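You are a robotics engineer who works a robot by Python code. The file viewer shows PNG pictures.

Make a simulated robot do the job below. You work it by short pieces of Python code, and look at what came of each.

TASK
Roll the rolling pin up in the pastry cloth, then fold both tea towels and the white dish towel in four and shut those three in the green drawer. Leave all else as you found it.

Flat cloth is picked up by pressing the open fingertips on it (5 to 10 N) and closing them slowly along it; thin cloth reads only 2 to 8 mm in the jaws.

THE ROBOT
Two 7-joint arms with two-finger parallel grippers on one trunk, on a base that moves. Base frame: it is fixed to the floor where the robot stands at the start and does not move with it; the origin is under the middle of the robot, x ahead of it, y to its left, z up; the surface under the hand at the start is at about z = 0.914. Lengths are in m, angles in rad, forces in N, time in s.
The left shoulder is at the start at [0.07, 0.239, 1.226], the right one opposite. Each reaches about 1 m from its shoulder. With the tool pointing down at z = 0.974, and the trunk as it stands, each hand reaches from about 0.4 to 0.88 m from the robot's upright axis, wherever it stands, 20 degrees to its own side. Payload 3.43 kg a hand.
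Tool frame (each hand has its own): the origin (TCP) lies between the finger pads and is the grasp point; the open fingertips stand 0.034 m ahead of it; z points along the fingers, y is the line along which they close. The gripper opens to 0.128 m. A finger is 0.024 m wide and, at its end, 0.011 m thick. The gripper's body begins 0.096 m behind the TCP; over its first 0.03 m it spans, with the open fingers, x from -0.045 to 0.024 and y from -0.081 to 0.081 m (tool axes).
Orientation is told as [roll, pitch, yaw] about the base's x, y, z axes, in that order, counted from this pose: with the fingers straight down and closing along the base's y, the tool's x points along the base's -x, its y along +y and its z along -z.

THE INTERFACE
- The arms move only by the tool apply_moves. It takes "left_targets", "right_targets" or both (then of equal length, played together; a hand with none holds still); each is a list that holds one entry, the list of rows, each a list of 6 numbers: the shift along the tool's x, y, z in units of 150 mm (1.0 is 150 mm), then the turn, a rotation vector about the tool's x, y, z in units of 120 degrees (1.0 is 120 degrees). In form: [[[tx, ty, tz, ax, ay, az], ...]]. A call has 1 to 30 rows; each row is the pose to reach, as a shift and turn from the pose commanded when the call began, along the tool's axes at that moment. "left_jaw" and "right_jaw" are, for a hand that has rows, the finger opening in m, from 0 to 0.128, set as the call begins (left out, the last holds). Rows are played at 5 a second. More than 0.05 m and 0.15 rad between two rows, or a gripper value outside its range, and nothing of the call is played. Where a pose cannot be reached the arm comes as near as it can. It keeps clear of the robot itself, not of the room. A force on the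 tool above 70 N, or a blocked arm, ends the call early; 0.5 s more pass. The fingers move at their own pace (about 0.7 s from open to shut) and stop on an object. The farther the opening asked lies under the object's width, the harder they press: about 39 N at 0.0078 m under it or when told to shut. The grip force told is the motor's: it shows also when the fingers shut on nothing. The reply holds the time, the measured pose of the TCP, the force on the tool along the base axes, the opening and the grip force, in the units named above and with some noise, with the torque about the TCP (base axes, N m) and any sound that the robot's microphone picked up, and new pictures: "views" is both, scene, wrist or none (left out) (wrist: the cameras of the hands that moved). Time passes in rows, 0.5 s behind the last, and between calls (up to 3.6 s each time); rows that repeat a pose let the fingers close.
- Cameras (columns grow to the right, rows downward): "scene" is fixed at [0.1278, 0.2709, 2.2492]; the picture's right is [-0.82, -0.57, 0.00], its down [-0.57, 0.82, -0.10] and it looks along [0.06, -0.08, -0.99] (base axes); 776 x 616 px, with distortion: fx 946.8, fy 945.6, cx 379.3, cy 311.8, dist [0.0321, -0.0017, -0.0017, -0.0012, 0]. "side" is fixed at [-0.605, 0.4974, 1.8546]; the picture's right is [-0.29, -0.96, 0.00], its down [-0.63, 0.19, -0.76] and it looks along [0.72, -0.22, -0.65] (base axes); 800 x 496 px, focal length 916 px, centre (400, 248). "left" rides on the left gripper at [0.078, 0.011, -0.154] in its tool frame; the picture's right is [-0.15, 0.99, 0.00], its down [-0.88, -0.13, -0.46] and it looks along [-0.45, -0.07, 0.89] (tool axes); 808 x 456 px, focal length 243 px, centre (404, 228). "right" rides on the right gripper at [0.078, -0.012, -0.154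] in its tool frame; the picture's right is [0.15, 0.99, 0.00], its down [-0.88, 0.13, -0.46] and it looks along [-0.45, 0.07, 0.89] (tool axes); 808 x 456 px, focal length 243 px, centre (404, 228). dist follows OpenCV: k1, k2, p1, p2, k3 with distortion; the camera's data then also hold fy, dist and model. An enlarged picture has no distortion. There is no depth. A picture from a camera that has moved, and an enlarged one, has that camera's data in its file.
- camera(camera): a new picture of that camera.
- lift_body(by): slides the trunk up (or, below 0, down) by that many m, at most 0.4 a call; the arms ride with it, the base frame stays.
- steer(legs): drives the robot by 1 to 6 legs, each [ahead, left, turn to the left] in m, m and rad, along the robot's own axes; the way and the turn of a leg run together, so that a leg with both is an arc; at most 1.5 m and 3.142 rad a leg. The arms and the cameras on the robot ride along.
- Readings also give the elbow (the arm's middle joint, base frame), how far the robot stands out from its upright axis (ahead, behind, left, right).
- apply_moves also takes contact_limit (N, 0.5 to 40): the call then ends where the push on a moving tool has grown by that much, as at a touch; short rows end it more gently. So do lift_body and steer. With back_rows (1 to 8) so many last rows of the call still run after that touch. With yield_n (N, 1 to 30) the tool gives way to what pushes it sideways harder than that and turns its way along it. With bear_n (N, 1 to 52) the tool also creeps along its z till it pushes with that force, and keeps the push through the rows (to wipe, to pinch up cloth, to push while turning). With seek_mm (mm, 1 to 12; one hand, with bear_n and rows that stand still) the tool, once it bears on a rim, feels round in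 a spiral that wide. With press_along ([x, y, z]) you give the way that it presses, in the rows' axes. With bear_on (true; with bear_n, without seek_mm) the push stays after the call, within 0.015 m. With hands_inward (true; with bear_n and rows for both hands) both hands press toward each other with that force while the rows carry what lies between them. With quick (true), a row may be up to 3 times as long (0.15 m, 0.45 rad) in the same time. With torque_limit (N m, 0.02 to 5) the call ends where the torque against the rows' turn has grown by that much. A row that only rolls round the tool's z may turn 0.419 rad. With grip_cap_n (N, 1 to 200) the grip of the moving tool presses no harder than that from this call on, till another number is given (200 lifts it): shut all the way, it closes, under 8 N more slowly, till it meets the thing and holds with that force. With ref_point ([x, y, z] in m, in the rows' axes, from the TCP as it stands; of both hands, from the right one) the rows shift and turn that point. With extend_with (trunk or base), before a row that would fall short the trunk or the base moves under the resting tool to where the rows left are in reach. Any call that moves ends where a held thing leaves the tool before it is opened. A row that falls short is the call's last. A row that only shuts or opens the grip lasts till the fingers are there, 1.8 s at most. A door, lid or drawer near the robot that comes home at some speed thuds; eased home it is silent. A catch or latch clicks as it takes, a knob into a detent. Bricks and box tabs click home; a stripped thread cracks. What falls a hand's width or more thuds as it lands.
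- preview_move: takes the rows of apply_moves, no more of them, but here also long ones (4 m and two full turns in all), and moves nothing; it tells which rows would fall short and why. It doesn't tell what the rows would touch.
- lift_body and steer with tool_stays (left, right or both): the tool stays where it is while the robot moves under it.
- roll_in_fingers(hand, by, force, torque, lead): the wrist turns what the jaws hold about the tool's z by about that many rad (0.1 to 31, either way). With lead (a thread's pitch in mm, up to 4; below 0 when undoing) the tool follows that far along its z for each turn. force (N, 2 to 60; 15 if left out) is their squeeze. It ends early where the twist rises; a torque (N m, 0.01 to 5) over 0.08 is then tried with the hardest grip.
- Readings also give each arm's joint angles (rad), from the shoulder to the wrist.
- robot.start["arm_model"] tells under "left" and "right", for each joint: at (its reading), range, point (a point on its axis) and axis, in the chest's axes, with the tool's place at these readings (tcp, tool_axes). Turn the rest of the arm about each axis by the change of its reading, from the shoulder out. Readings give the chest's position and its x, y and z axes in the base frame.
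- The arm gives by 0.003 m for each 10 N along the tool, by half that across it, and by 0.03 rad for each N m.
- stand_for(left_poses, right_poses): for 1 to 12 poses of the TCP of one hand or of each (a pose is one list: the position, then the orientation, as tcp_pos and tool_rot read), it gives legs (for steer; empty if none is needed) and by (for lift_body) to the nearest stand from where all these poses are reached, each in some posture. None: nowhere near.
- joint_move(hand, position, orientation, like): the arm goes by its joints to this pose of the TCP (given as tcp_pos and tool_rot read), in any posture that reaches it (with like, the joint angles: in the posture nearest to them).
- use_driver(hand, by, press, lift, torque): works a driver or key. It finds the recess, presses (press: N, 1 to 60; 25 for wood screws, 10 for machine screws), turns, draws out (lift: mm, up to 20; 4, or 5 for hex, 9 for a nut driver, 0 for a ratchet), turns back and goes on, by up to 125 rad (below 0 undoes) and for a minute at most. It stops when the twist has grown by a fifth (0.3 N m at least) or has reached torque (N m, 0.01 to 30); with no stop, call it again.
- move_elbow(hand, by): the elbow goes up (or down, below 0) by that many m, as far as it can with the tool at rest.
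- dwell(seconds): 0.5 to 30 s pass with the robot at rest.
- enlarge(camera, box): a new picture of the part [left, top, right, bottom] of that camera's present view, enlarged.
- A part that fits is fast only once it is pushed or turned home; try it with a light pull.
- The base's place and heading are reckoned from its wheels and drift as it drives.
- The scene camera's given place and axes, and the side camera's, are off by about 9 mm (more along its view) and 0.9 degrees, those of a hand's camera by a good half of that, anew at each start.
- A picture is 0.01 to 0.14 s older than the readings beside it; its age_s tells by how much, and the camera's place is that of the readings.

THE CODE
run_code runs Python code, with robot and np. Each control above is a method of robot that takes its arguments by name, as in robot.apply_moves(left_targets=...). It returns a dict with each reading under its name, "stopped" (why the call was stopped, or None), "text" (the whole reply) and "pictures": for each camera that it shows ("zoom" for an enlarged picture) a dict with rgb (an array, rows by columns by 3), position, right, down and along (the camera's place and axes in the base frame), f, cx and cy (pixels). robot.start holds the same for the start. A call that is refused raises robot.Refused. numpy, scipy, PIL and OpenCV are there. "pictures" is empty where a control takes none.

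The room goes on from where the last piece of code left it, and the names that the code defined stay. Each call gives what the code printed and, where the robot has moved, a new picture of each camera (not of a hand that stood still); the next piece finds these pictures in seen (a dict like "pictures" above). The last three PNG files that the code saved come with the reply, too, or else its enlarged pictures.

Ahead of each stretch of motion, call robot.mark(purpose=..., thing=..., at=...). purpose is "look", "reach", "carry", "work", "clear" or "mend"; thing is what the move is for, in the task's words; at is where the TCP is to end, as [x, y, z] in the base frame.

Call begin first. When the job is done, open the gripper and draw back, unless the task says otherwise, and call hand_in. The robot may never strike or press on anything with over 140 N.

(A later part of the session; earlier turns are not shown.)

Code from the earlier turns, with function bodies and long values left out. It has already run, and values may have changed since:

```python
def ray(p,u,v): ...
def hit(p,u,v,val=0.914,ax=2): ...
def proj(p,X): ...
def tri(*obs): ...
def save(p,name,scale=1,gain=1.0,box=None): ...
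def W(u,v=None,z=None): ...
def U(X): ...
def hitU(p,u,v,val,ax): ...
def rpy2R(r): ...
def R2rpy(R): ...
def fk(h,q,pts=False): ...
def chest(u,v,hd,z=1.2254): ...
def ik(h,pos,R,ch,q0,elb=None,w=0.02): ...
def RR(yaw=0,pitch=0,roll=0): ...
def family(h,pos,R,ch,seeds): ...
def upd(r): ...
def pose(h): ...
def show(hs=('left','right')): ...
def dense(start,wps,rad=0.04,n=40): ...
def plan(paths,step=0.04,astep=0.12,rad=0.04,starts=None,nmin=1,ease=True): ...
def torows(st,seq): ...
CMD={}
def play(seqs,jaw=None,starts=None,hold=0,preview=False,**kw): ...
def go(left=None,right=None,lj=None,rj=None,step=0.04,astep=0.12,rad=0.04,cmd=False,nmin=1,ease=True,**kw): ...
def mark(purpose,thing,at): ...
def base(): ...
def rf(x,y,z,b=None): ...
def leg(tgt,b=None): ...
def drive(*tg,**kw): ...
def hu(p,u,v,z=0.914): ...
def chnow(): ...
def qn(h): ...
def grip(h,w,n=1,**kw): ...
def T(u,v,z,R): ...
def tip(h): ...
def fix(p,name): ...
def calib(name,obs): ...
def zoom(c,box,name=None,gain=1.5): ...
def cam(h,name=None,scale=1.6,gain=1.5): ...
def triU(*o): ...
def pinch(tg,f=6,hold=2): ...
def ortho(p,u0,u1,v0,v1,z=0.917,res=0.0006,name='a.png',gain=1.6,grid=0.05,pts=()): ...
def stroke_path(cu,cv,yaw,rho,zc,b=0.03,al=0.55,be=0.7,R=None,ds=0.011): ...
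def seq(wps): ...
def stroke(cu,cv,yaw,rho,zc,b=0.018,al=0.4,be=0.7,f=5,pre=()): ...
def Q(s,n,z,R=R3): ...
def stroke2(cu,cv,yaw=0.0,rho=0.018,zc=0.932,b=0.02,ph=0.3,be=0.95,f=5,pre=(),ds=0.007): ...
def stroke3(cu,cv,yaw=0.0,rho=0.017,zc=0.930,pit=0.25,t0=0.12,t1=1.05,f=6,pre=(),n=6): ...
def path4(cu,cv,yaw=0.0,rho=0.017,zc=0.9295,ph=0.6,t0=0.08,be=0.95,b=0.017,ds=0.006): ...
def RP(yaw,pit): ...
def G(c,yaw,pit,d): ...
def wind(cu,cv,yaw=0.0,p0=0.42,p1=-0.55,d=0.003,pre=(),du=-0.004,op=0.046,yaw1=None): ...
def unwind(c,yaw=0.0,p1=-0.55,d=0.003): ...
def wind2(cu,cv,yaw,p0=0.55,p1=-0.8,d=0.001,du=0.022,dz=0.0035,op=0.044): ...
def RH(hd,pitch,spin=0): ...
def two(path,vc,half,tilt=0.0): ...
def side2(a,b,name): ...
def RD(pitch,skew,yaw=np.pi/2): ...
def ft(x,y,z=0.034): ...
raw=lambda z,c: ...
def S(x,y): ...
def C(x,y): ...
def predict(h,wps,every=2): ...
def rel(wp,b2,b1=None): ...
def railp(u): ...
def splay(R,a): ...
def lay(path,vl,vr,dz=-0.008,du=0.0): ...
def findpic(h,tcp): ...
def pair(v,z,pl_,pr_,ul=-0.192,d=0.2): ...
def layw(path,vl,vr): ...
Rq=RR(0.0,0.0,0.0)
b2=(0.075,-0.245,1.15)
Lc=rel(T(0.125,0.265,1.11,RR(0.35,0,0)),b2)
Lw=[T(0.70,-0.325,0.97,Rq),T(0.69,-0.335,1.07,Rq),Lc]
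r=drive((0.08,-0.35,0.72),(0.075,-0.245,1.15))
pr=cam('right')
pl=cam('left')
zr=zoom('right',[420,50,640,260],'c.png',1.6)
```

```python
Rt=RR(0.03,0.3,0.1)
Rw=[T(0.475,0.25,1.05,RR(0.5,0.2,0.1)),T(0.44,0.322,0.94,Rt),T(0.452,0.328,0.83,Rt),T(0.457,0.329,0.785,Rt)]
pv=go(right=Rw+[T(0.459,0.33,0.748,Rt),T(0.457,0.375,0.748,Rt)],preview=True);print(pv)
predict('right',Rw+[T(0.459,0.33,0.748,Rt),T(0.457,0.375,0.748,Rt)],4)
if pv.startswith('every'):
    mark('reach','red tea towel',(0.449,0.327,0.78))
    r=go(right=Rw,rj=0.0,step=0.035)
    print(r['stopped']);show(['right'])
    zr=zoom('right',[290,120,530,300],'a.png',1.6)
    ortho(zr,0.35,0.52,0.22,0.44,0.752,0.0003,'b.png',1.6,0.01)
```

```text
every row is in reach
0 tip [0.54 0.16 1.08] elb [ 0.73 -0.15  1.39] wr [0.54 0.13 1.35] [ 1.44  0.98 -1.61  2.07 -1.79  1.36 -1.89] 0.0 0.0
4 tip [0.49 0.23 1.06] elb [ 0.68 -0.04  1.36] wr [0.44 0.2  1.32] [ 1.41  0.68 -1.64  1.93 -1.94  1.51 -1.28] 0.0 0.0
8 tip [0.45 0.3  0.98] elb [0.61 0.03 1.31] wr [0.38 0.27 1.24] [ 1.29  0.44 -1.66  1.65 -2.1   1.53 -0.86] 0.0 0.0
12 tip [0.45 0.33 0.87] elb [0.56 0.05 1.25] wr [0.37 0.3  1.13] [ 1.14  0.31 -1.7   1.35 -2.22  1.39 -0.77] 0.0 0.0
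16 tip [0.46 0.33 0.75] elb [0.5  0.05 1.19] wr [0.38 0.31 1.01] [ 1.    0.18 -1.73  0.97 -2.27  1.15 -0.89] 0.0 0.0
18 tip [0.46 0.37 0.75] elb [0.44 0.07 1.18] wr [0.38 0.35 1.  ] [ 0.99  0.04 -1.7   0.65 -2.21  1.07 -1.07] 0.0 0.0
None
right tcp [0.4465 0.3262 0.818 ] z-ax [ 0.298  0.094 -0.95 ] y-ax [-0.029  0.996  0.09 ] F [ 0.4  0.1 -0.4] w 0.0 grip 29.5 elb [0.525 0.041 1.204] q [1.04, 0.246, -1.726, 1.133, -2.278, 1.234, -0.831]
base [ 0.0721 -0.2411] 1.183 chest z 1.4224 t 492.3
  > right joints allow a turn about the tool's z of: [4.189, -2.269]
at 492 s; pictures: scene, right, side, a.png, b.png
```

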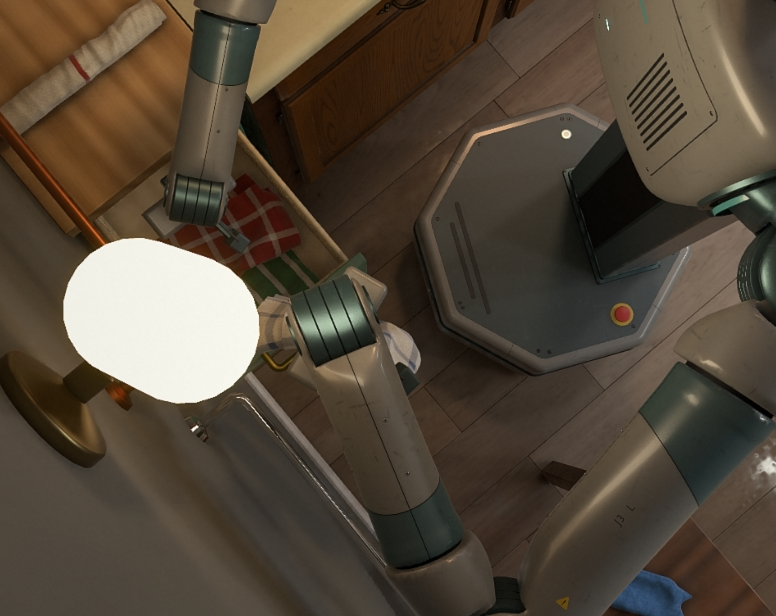

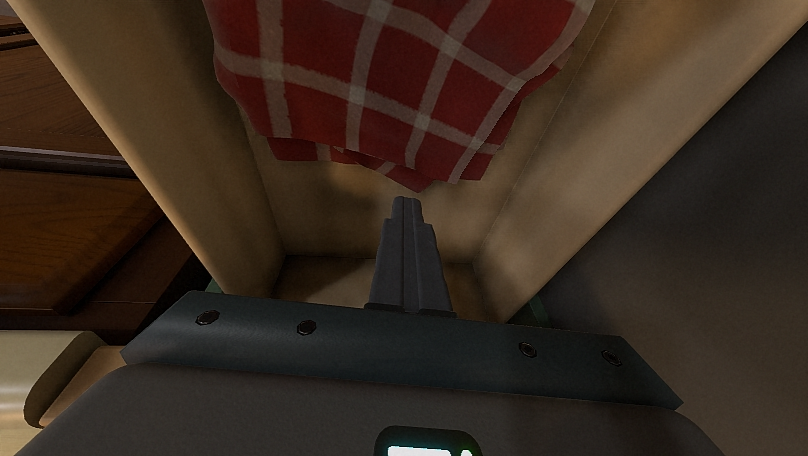

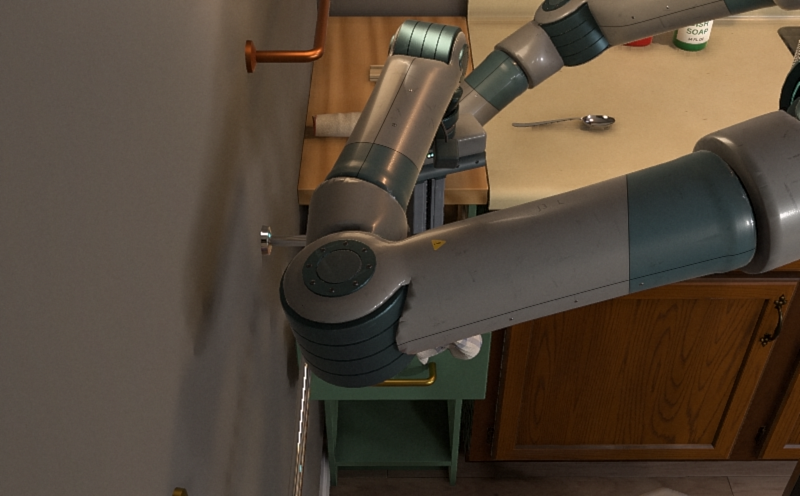

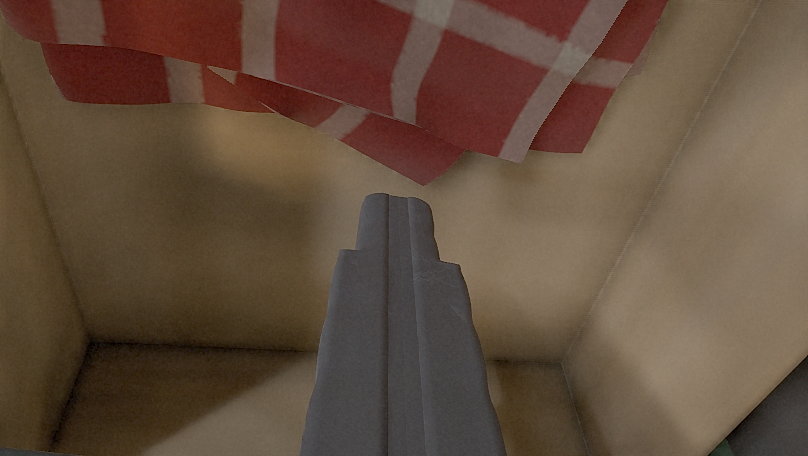

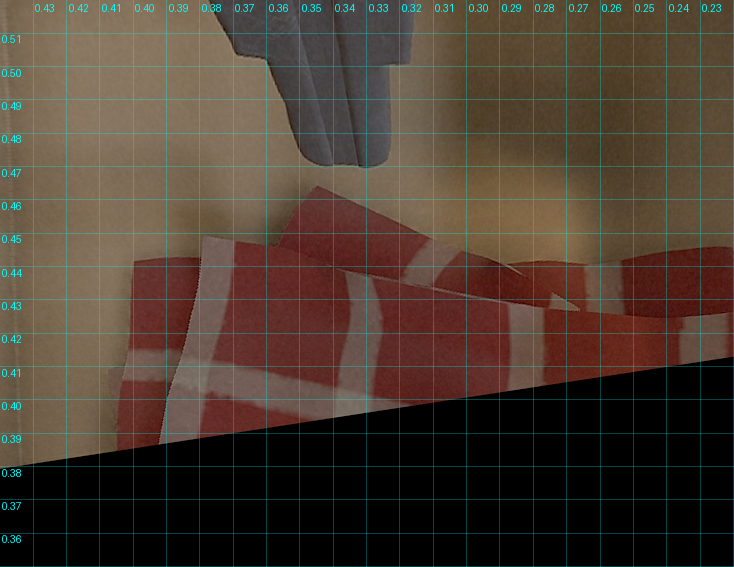

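```python
mark('work','red tea towel',(0.448,0.374,0.785))
r=go(right=[T(0.459,0.334,0.765,Rt)],cmd=True)
r=go(right=[T(0.459,0.334,0.745,Rt)],cmd=True,step=0.005,ease=False,contact_limit=3)
print(r['stopped'],tip('right'));show(['right'])
zr=zoom('right',[290,120,530,300],'a.png',1.6)
```

```text
None [0.4592 0.3346 0.746 ]
right tcp [0.4491 0.3314 0.7783] z-ax [ 0.298  0.093 -0.95 ] y-ax [-0.029  0.996  0.089] F [ 0.6 -0.5  1.9] w 0.0 grip 29.7 elb [0.498 0.044 1.184] q [0.99, 0.183, -1.735, 0.963, -2.279, 1.143, -0.888]
base [ 0.0721 -0.2411] 1.183 chest z 1.4224 t 494.5
  > right joints allow a turn about the tool's z of: [4.189, -2.269]
at 495 s; pictures: scene, right, side, a.png
```

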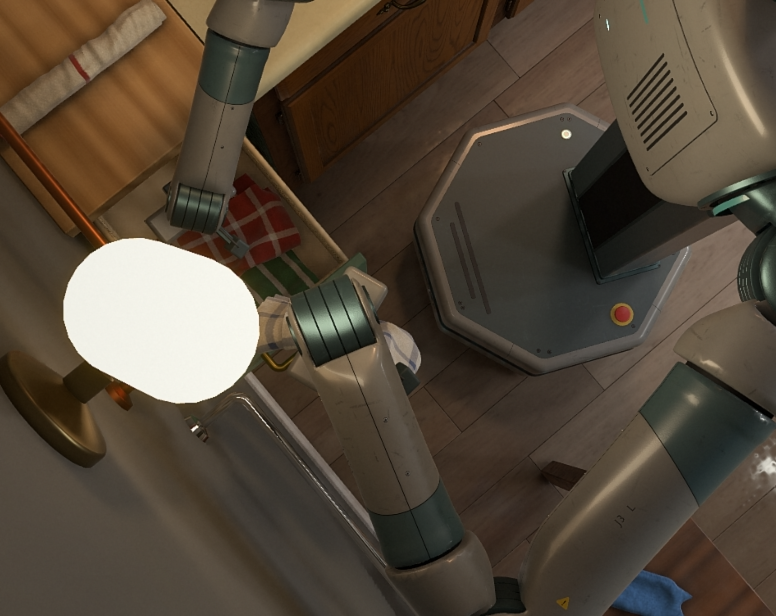

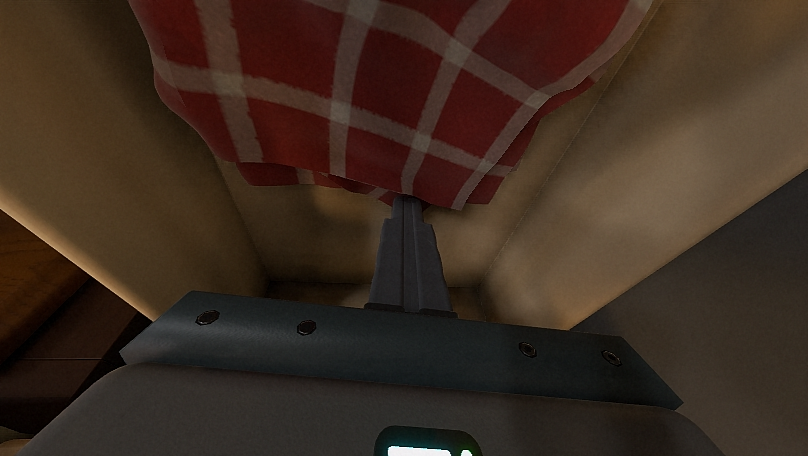

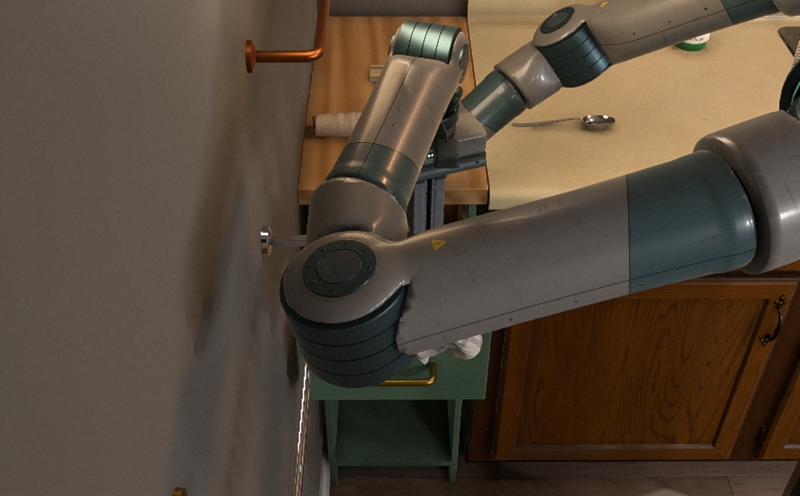

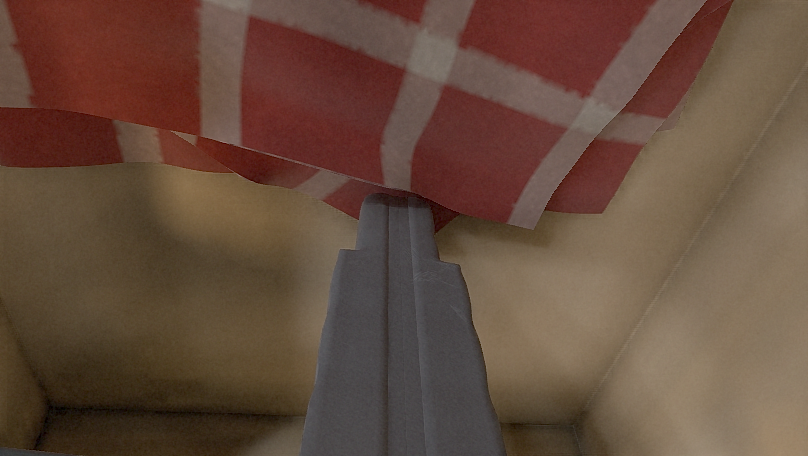

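```python
r=go(right=[T(0.456,0.376,0.745,Rt)],cmd=True,step=0.007,bear_n=3.5)
CMD.pop('right',None)
print(r['stopped'],tip('right'));show(['right'])
zr=zoom('right',[230,60,560,280],'a.png',1.6)
```

```text
None [0.4556 0.3776 0.7456]
right tcp [0.4455 0.3745 0.7779] z-ax [ 0.298  0.092 -0.95 ] y-ax [-0.028  0.996  0.088] F [ 0.7 -0.9  3.2] w 0.0 grip 28.9 elb [0.442 0.07  1.185] q [0.993, 0.04, -1.703, 0.661, -2.208, 1.075, -1.056]
base [ 0.0721 -0.2411] 1.183 chest z 1.4225 t 496.7
  > right joints allow a turn about the tool's z of: [4.189, -1.92]
at 497 s; pictures: scene, right, side, a.png
```

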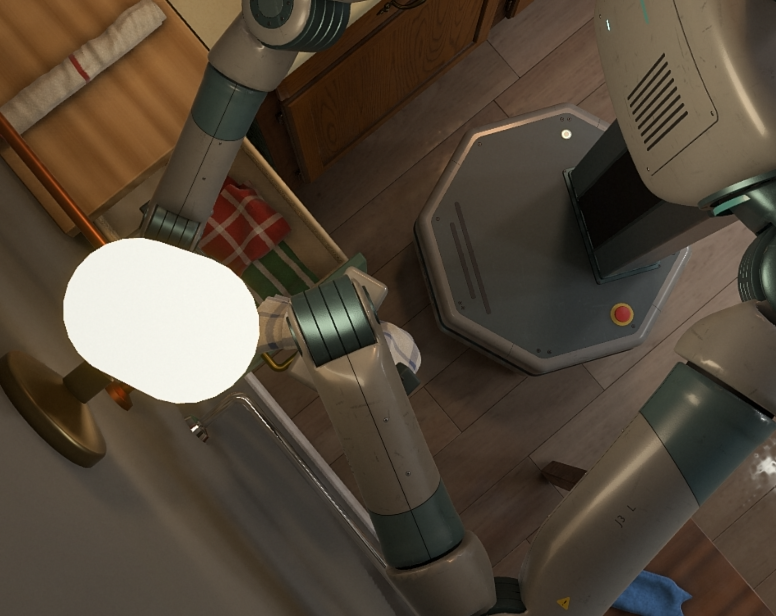

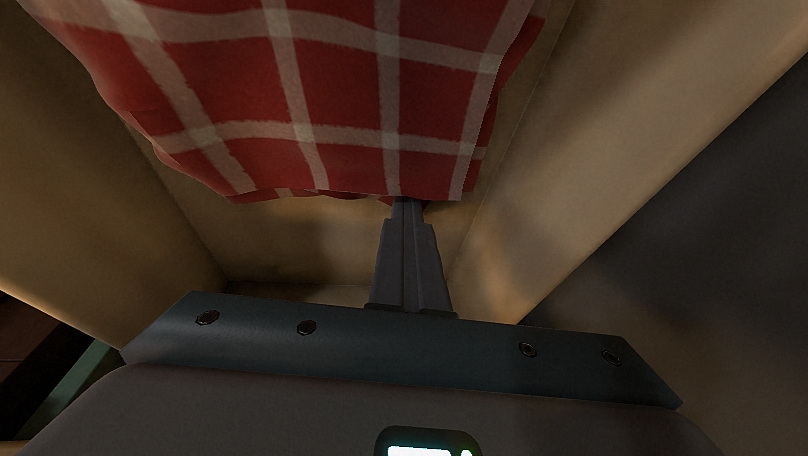

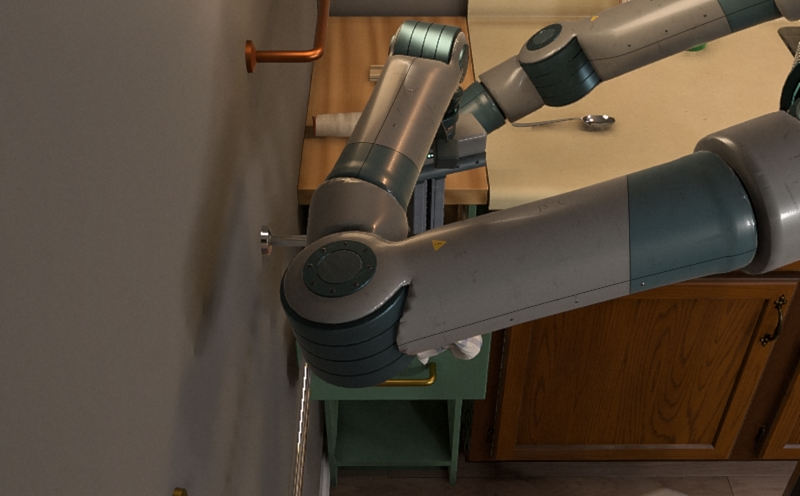

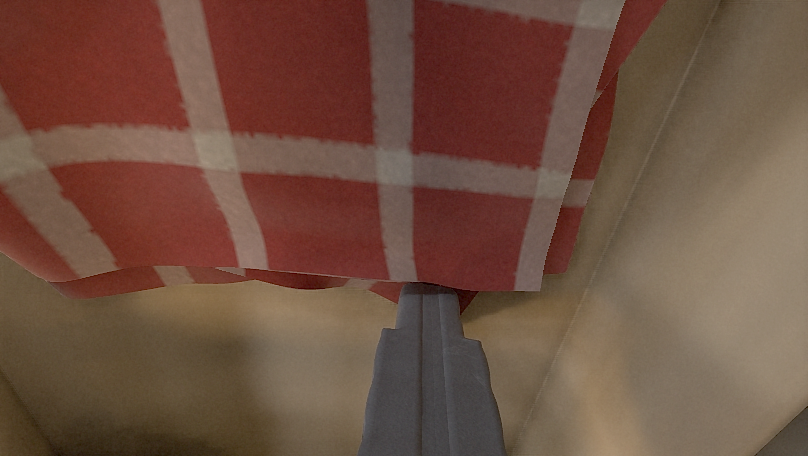

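```python
zr=zoom('right',[10,0,600,260],'a.png',1.6)
ortho(zr,0.3,0.52,0.18,0.46,0.752,0.0003,'b.png',1.6,0.02)
z=zoom('scene',[130,140,350,330],'c.png',1.5)
```

```text
at 497 s; pictures: a.png, b.png, c.png
```

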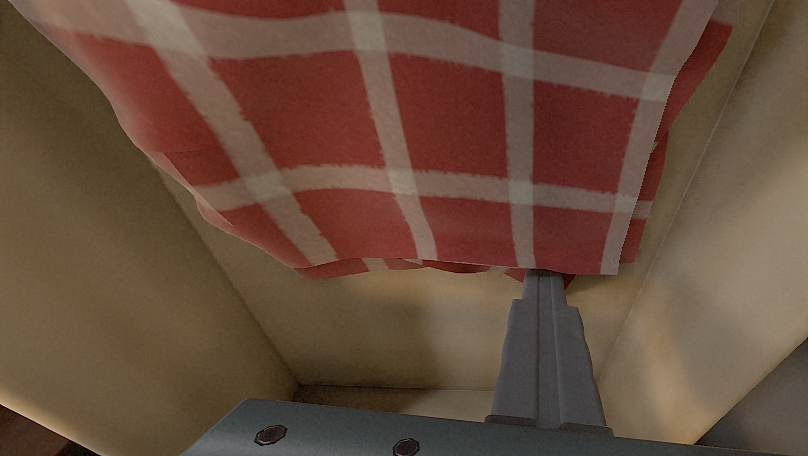

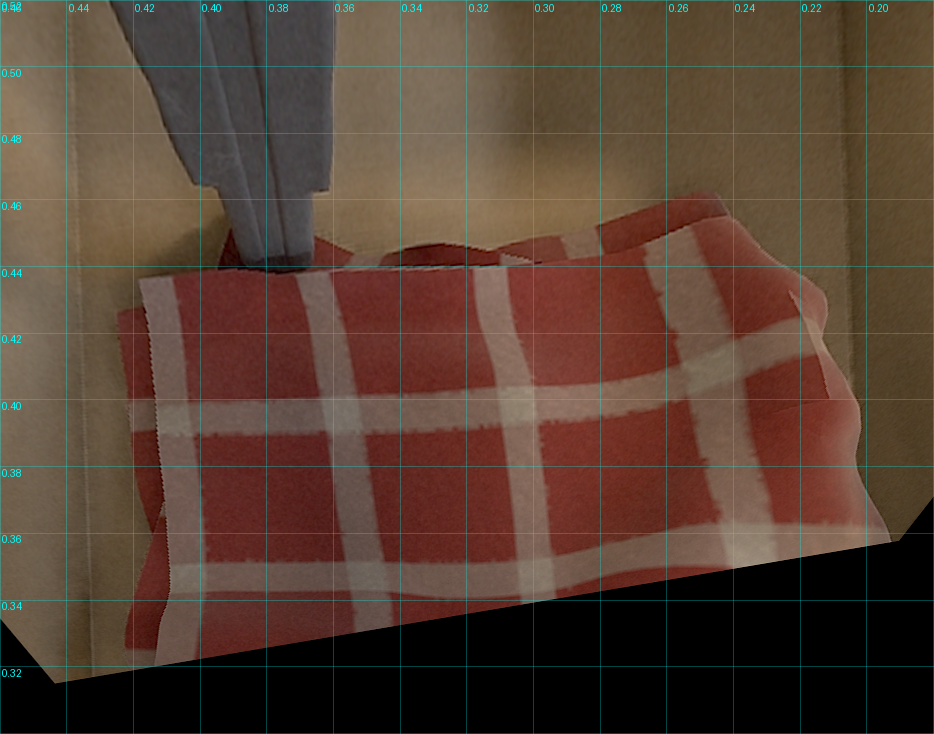

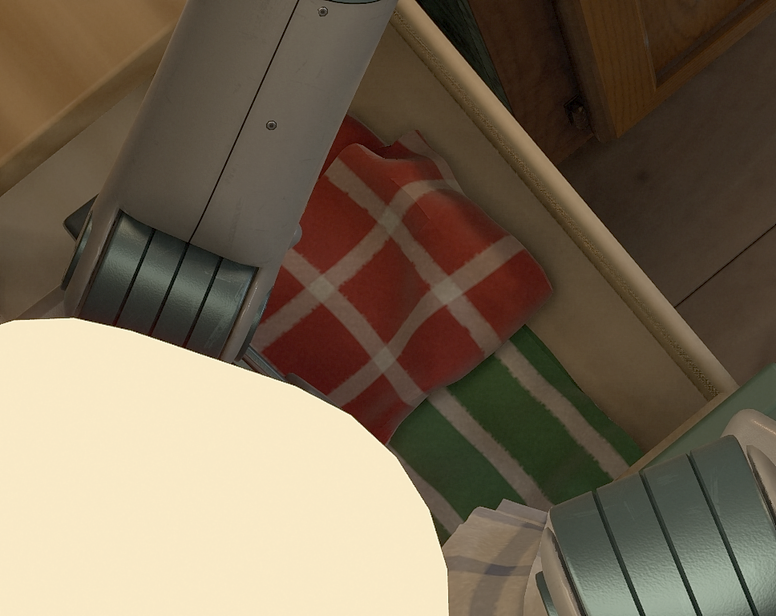

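```python
mark('clear','red tea towel',(0.55,0.07,1.11))
r=go(right=[T(0.452,0.372,0.79,Rt),T(0.43,0.345,0.90,Rt),T(0.44,0.30,1.0,RR(0.15,0.25,0.1))],step=0.035)
zr=zoom('right',[200,60,560,290],'c.png',1.6)
Rw=[T(0.50,0.19,1.06,RR(0.6,0.15,0.15)),T(0.555,0.085,1.06,RR(1.15,-0.1,0.3))]
Lw=[T(0.17,0.29,1.10,RR(0.3,0,0.08)),T(0.352,0.345,1.05,RR(0.03,0,0.3))]
pv=go(left=Lw,right=Rw,preview=True);print(pv)
predict('left',Lw+[T(0.355,0.365,0.94,RR(0.03,0,0.35)),T(0.355,0.255,0.80,RR(0.03,0,0.35))],3)
```

```text
every row is in reach
0 tip [0.12 0.28 1.11] elb [-0.21  0.33  1.34] wr [0.12 0.27 1.38] [ 1.32  0.66 -1.39  2.14  1.4  -1.71  0.63] 0.0 0.0
3 tip [0.21 0.3  1.09] elb [-0.12  0.34  1.33] wr [0.21 0.27 1.36] [ 1.34  0.46 -1.46  1.96  1.26 -1.7   0.53] 0.0 0.0
6 tip [0.29 0.33 1.07] elb [-0.04  0.33  1.33] wr [0.29 0.27 1.33] [ 1.35  0.27 -1.53  1.73  1.14 -1.65  0.39] 0.0 0.0
9 tip [0.35 0.35 1.02] elb [0.02 0.31 1.31] wr [0.35 0.27 1.27] [ 1.32  0.12 -1.62  1.5   1.02 -1.55  0.26] 0.0 0.0
12 tip [0.35 0.35 0.93] elb [0.03 0.29 1.27] wr [0.35 0.26 1.18] [ 1.21  0.08 -1.7   1.38  0.89 -1.43  0.27] 0.0 0.0
15 tip [0.35 0.3  0.86] elb [0.04 0.26 1.22] wr [0.35 0.21 1.11] [ 1.09  0.03 -1.77  1.36  0.79 -1.39  0.36] 0.0 0.0
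18 tip [0.36 0.25 0.8 ] elb [0.05 0.23 1.18] wr [0.35 0.16 1.05] [ 0.99 -0.02 -1.82  1.3   0.7  -1.35  0.43] 0.0 0.0
at 499 s; pictures: scene, right, side, c.png
```

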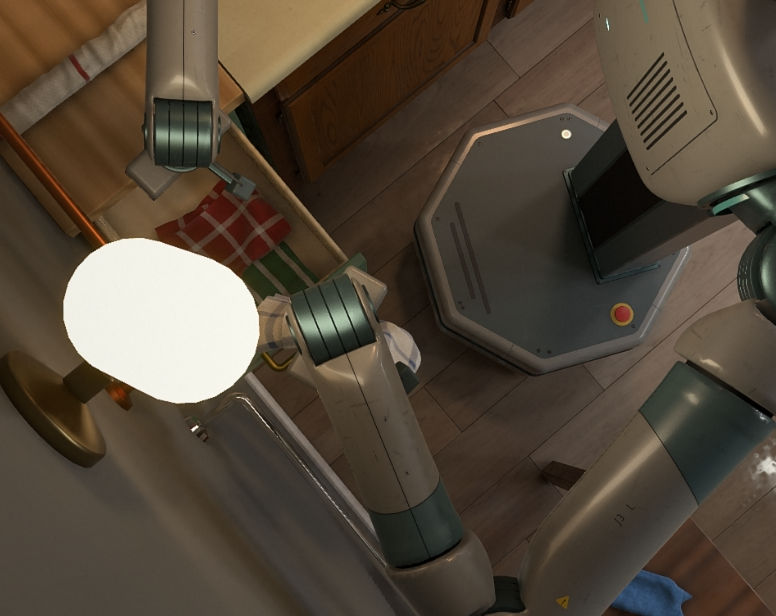

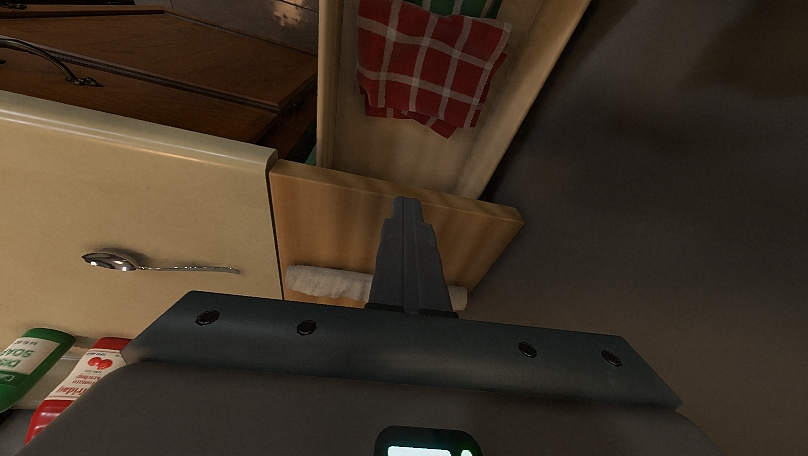

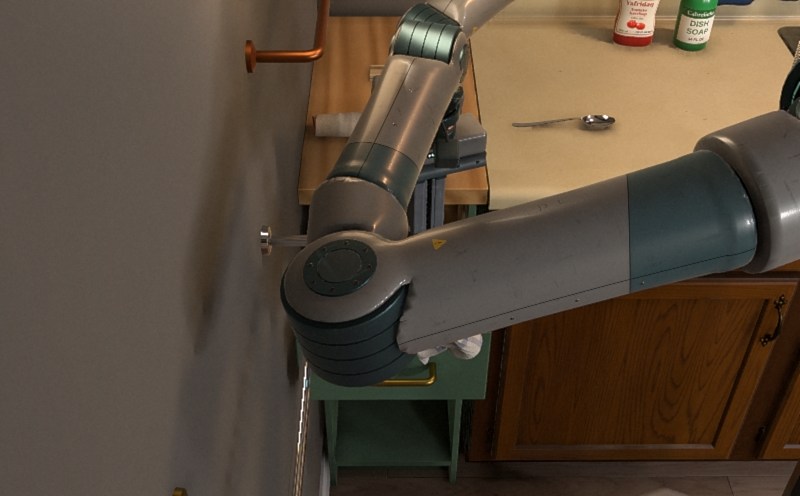

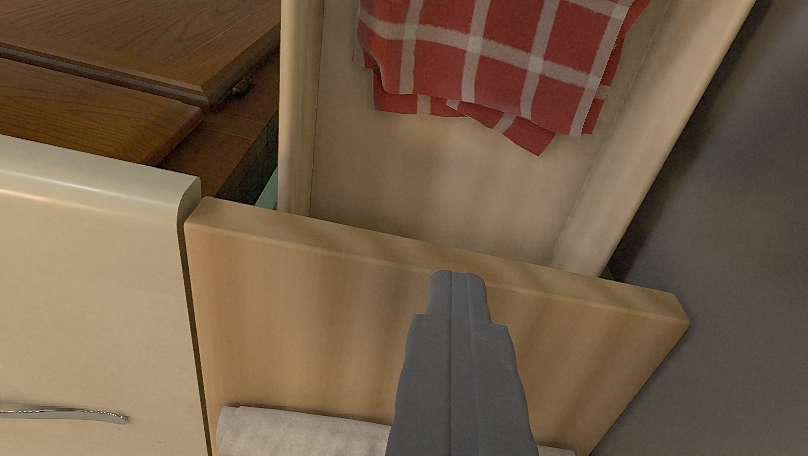

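```python
mark('carry','white dish towel',(0.355,0.245,0.83))
r=go(left=Lw,right=Rw,step=0.03)
show()
zr=zoom('right',[380,20,808,330],'a.png',1.5)
zl=zoom('left',[200,20,620,320],'b.png',1.5)
```

```text
left tcp [0.353  0.3343 1.0827] z-ax [ 0.002  0.296 -0.955] y-ax [-0.031  0.955  0.296] F [-0.5 -1.5 -1.3] w 0.0048 grip 32.9 elb [0.015 0.312 1.33 ] q [1.353, 0.129, -1.576, 1.553, 1.059, -1.604, 0.278]
right tcp [0.558  0.0748 1.0922] z-ax [-0.097  0.297 -0.95 ] y-ax [-0.907  0.366  0.207] F [ 1.6 -0.4  0.6] w 0.0 grip 29.3 elb [ 0.748 -0.282  1.388] q [1.356, 1.286, -1.663, 2.29, -1.93, 1.087, -2.056]
base [ 0.0721 -0.2411] 1.183 chest z 1.4227 t 503.3
  > left joints allow a turn about the tool's z of: [3.316, -3.142]
  > right joints allow a turn about the tool's z of: [5.061, -0.873]
at 503 s; pictures: scene, right, left, side, a.png, b.png
```

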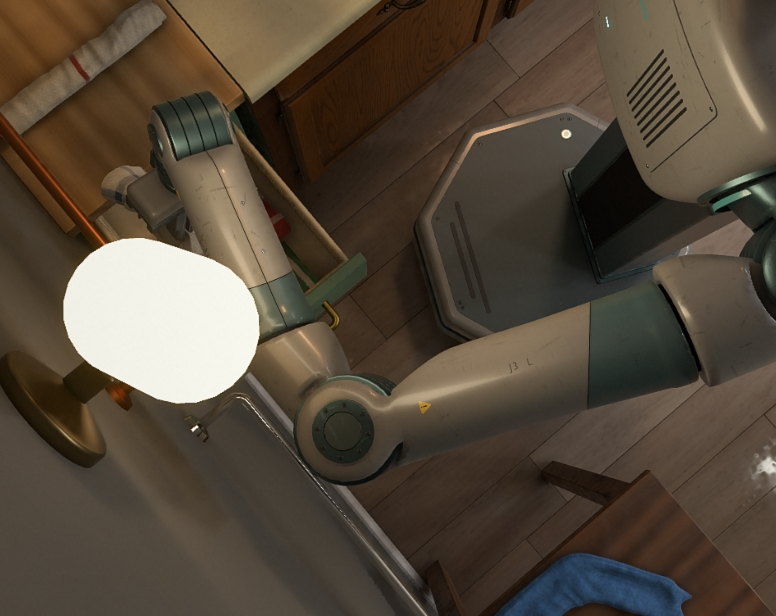

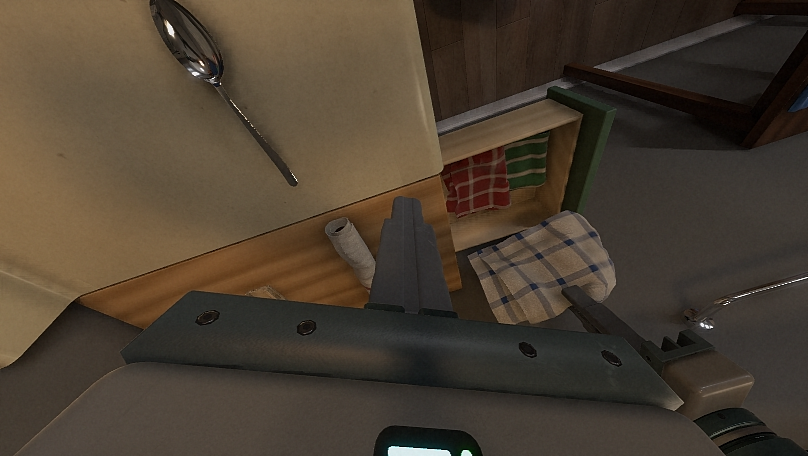

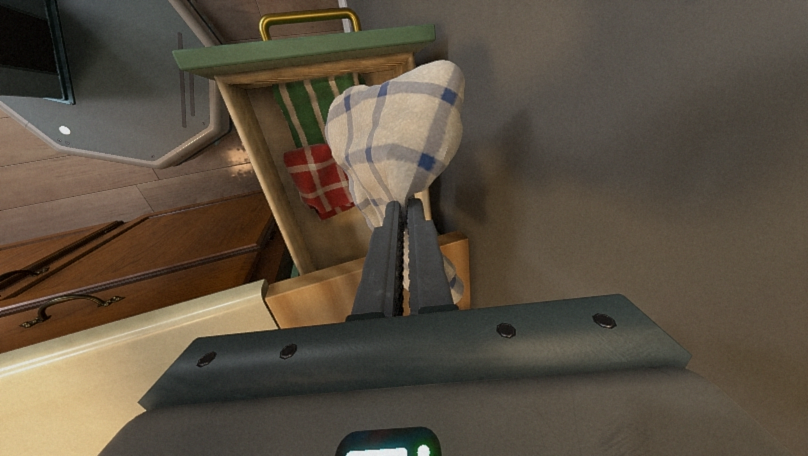

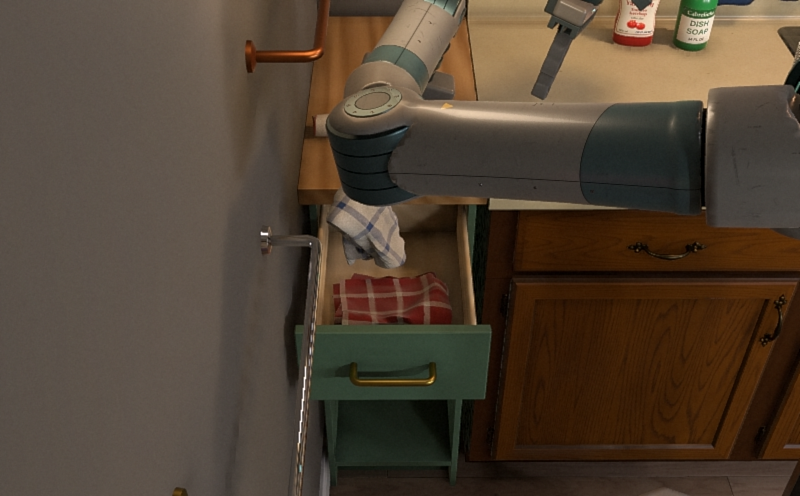

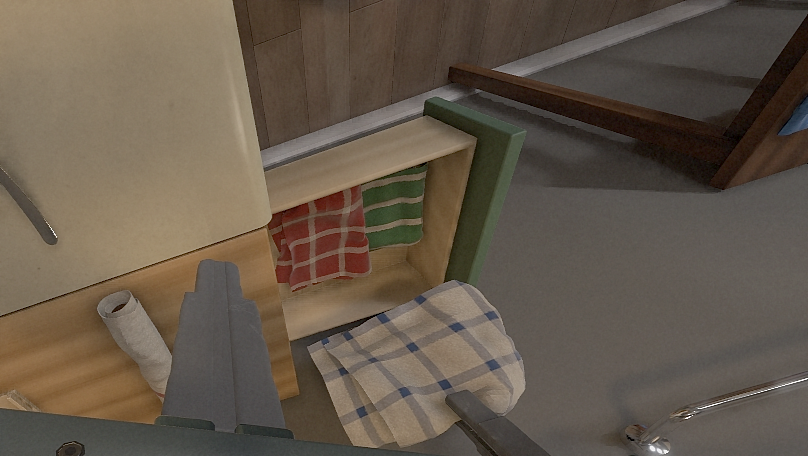

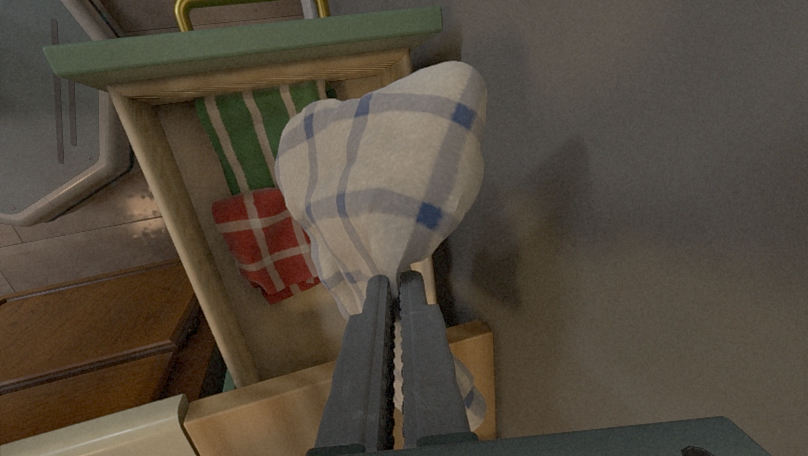

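```python
def hitp(p,px,py,ax,val):
    a=hu(p,px,py,0.5);o=U(np.array(p['position']));d=a-o
    return (o+d*(val-o[ax])/d[ax]).round(3)
for nm,q in [('far low',(308,347)),('far spine',(355,445)),('near low',(455,281)),('near spine',(524,375))]:
    print(nm,[hitp(zr,*q,1,v) for v in (0.31,0.34,0.37,0.40)])
zd=zoom('side',[300,170,500,330],'a.png',1.4)
print('near spine tri',triU((zl,455,62),(zr,523,372)))
print('far spine tri',triU((zl,484,425),(zr,362,447)))
zr2=zoom('right',[450,190,640,340],'b.png',1.5)
```

```text
far low [array([0.474, 0.31 , 0.96 ]), array([0.467, 0.34 , 0.938]), array([0.46 , 0.37 , 0.916]), array([0.454, 0.4  , 0.894])]
far spine [array([0.474, 0.31 , 1.083]), array([0.468, 0.34 , 1.072]), array([0.461, 0.37 , 1.06 ]), array([0.454, 0.4  , 1.049])]
near low [array([0.272, 0.31 , 0.926]), array([0.248, 0.34 , 0.901]), array([0.224, 0.37 , 0.876]), array([0.2  , 0.4  , 0.852])]
near spine [array([0.296, 0.31 , 1.063]), array([0.274, 0.34 , 1.05 ]), array([0.252, 0.37 , 1.037]), array([0.231, 0.4  , 1.023])]
near spine tri (array([0.2447, 0.3911, 1.0274]), [0.0079, 0.0079])
far spine tri (array([0.4543, 0.387 , 1.0634]), [0.0057, 0.0057])
at 503 s; pictures: a.png, b.png
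```

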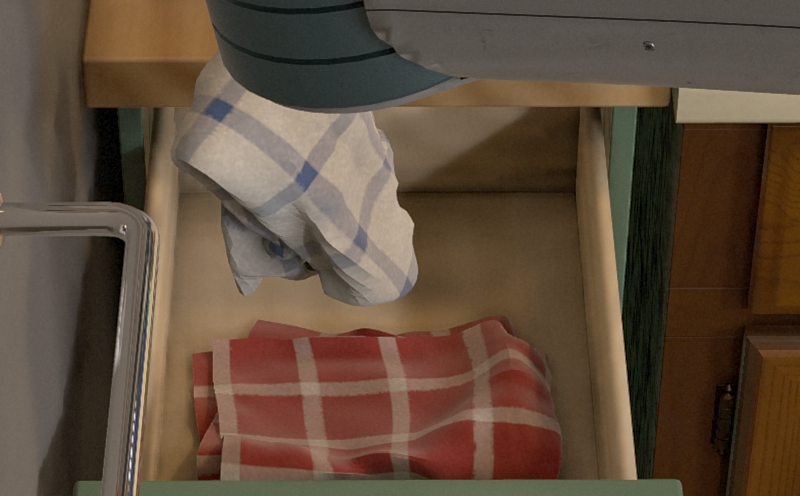

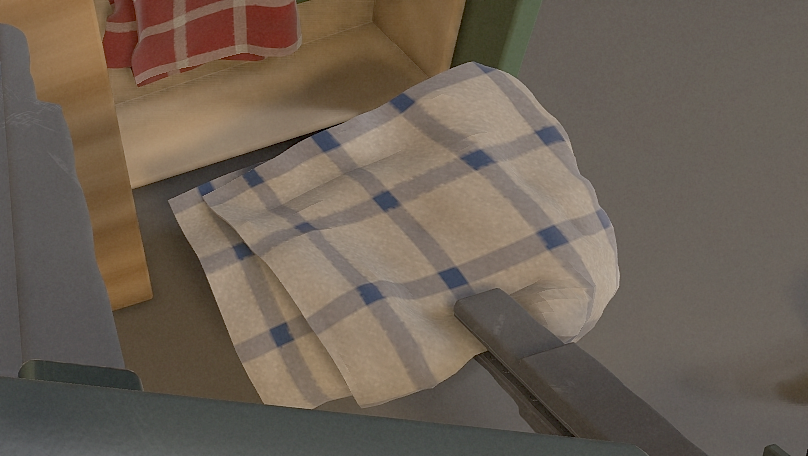

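```python
Lw=[T(0.357,0.364,0.99,RR(-0.02,0,0.36)),T(0.359,0.388,0.928,RR(-0.04,0,0.42)),T(0.362,0.335,0.875,RR(-0.01,0,0.42)),T(0.366,0.285,0.832,RR(0.02,0,0.42)),T(0.368,0.253,0.803,RR(0.03,0,0.4))]
print(go(left=Lw,cmd=True,preview=True))
r=go(left=Lw,cmd=True,step=0.02,rad=0.02)
print(r['stopped'],tip('left'));show(['left'])
zl=zoom('left',[230,0,700,330],'b.png',1.5)
zr=zoom('right',[430,90,620,270],'a.png',1.6)
zd=zoom('side',[300,200,500,350],'c.png',1.4)
```

```text
every row is in reach
None [0.369  0.2528 0.8033]
left tcp [0.3692 0.2396 0.8346] z-ax [-0.005  0.39  -0.921] y-ax [-0.03  0.92  0.39] F [ 0.4 -1.7 -0.6] w 0.0048 grip 33.2 elb [0.061 0.217 1.179] q [0.979, -0.056, -1.819, 1.281, 0.646, -1.391, 0.454]
base [ 0.0721 -0.2411] 1.183 chest z 1.423 t 507.2
  > left joints allow a turn about the tool's z of: [3.84, -3.142]
at 507 s; pictures: scene, left, side, b.png, a.png, c.png
```

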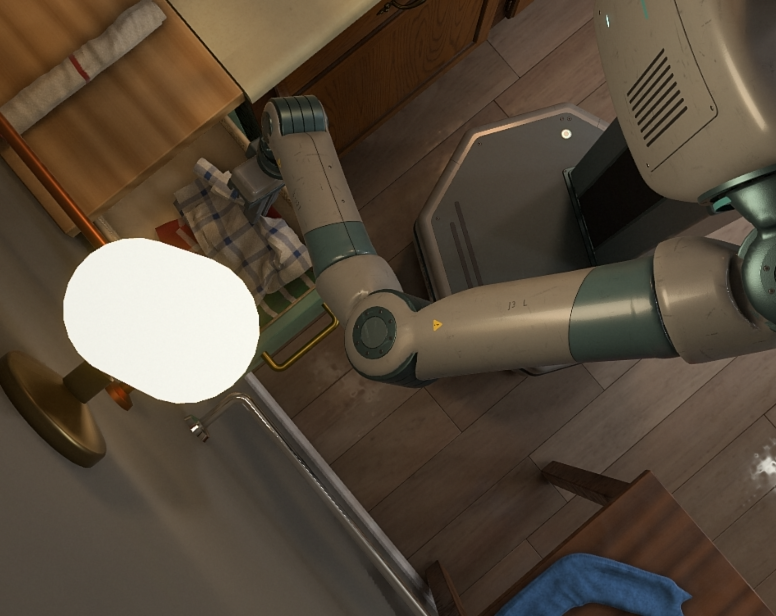

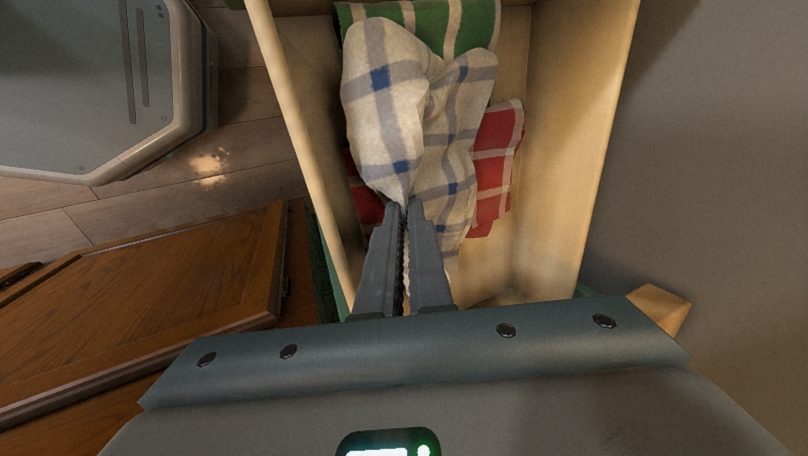

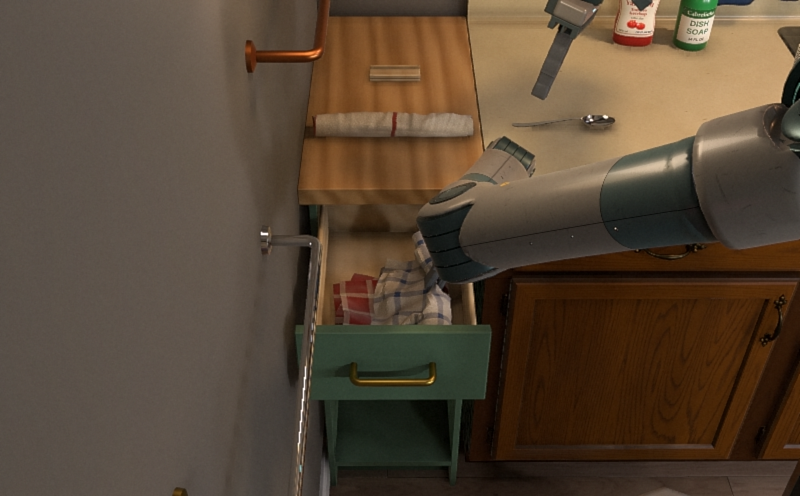

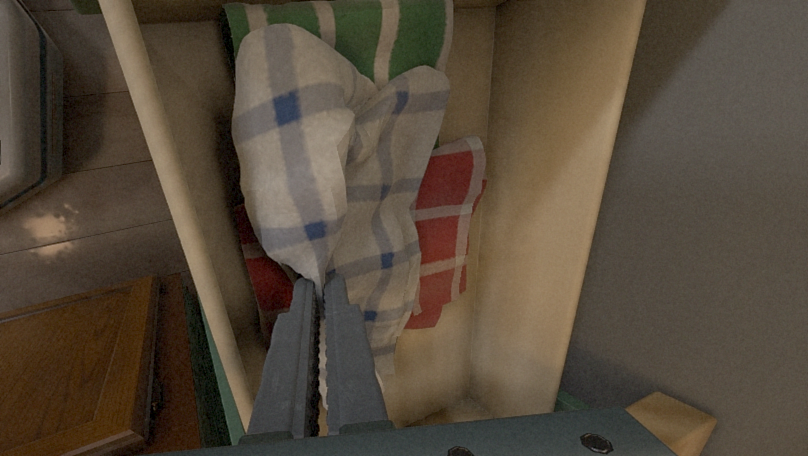

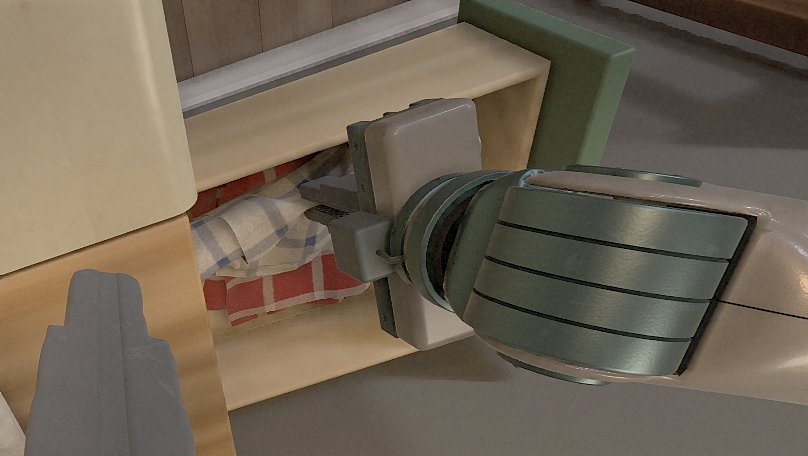

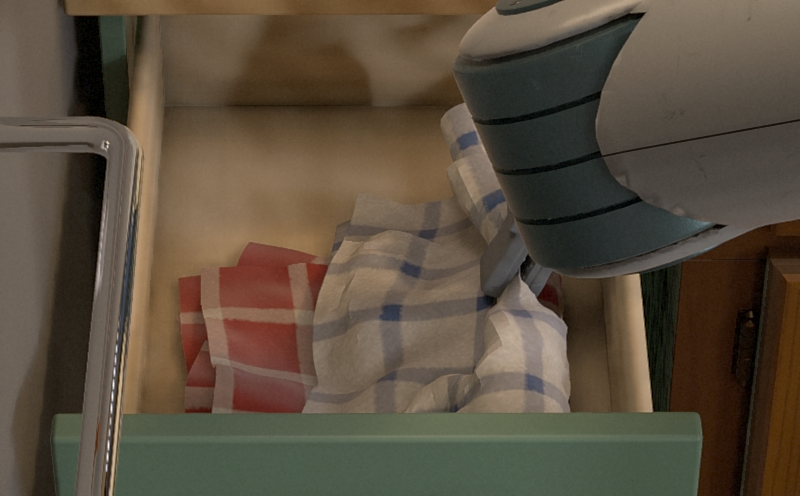

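```python
z=zoom('scene',[130,130,350,330],'a.png',1.6)
ortho(z,0.2,0.55,0.17,0.47,0.79,0.0004,'b.png',1.6)
zd=zoom('side',[330,215,480,335],'c.png',1.5)
```

```text
at 507 s; pictures: a.png, b.png, c.png
```

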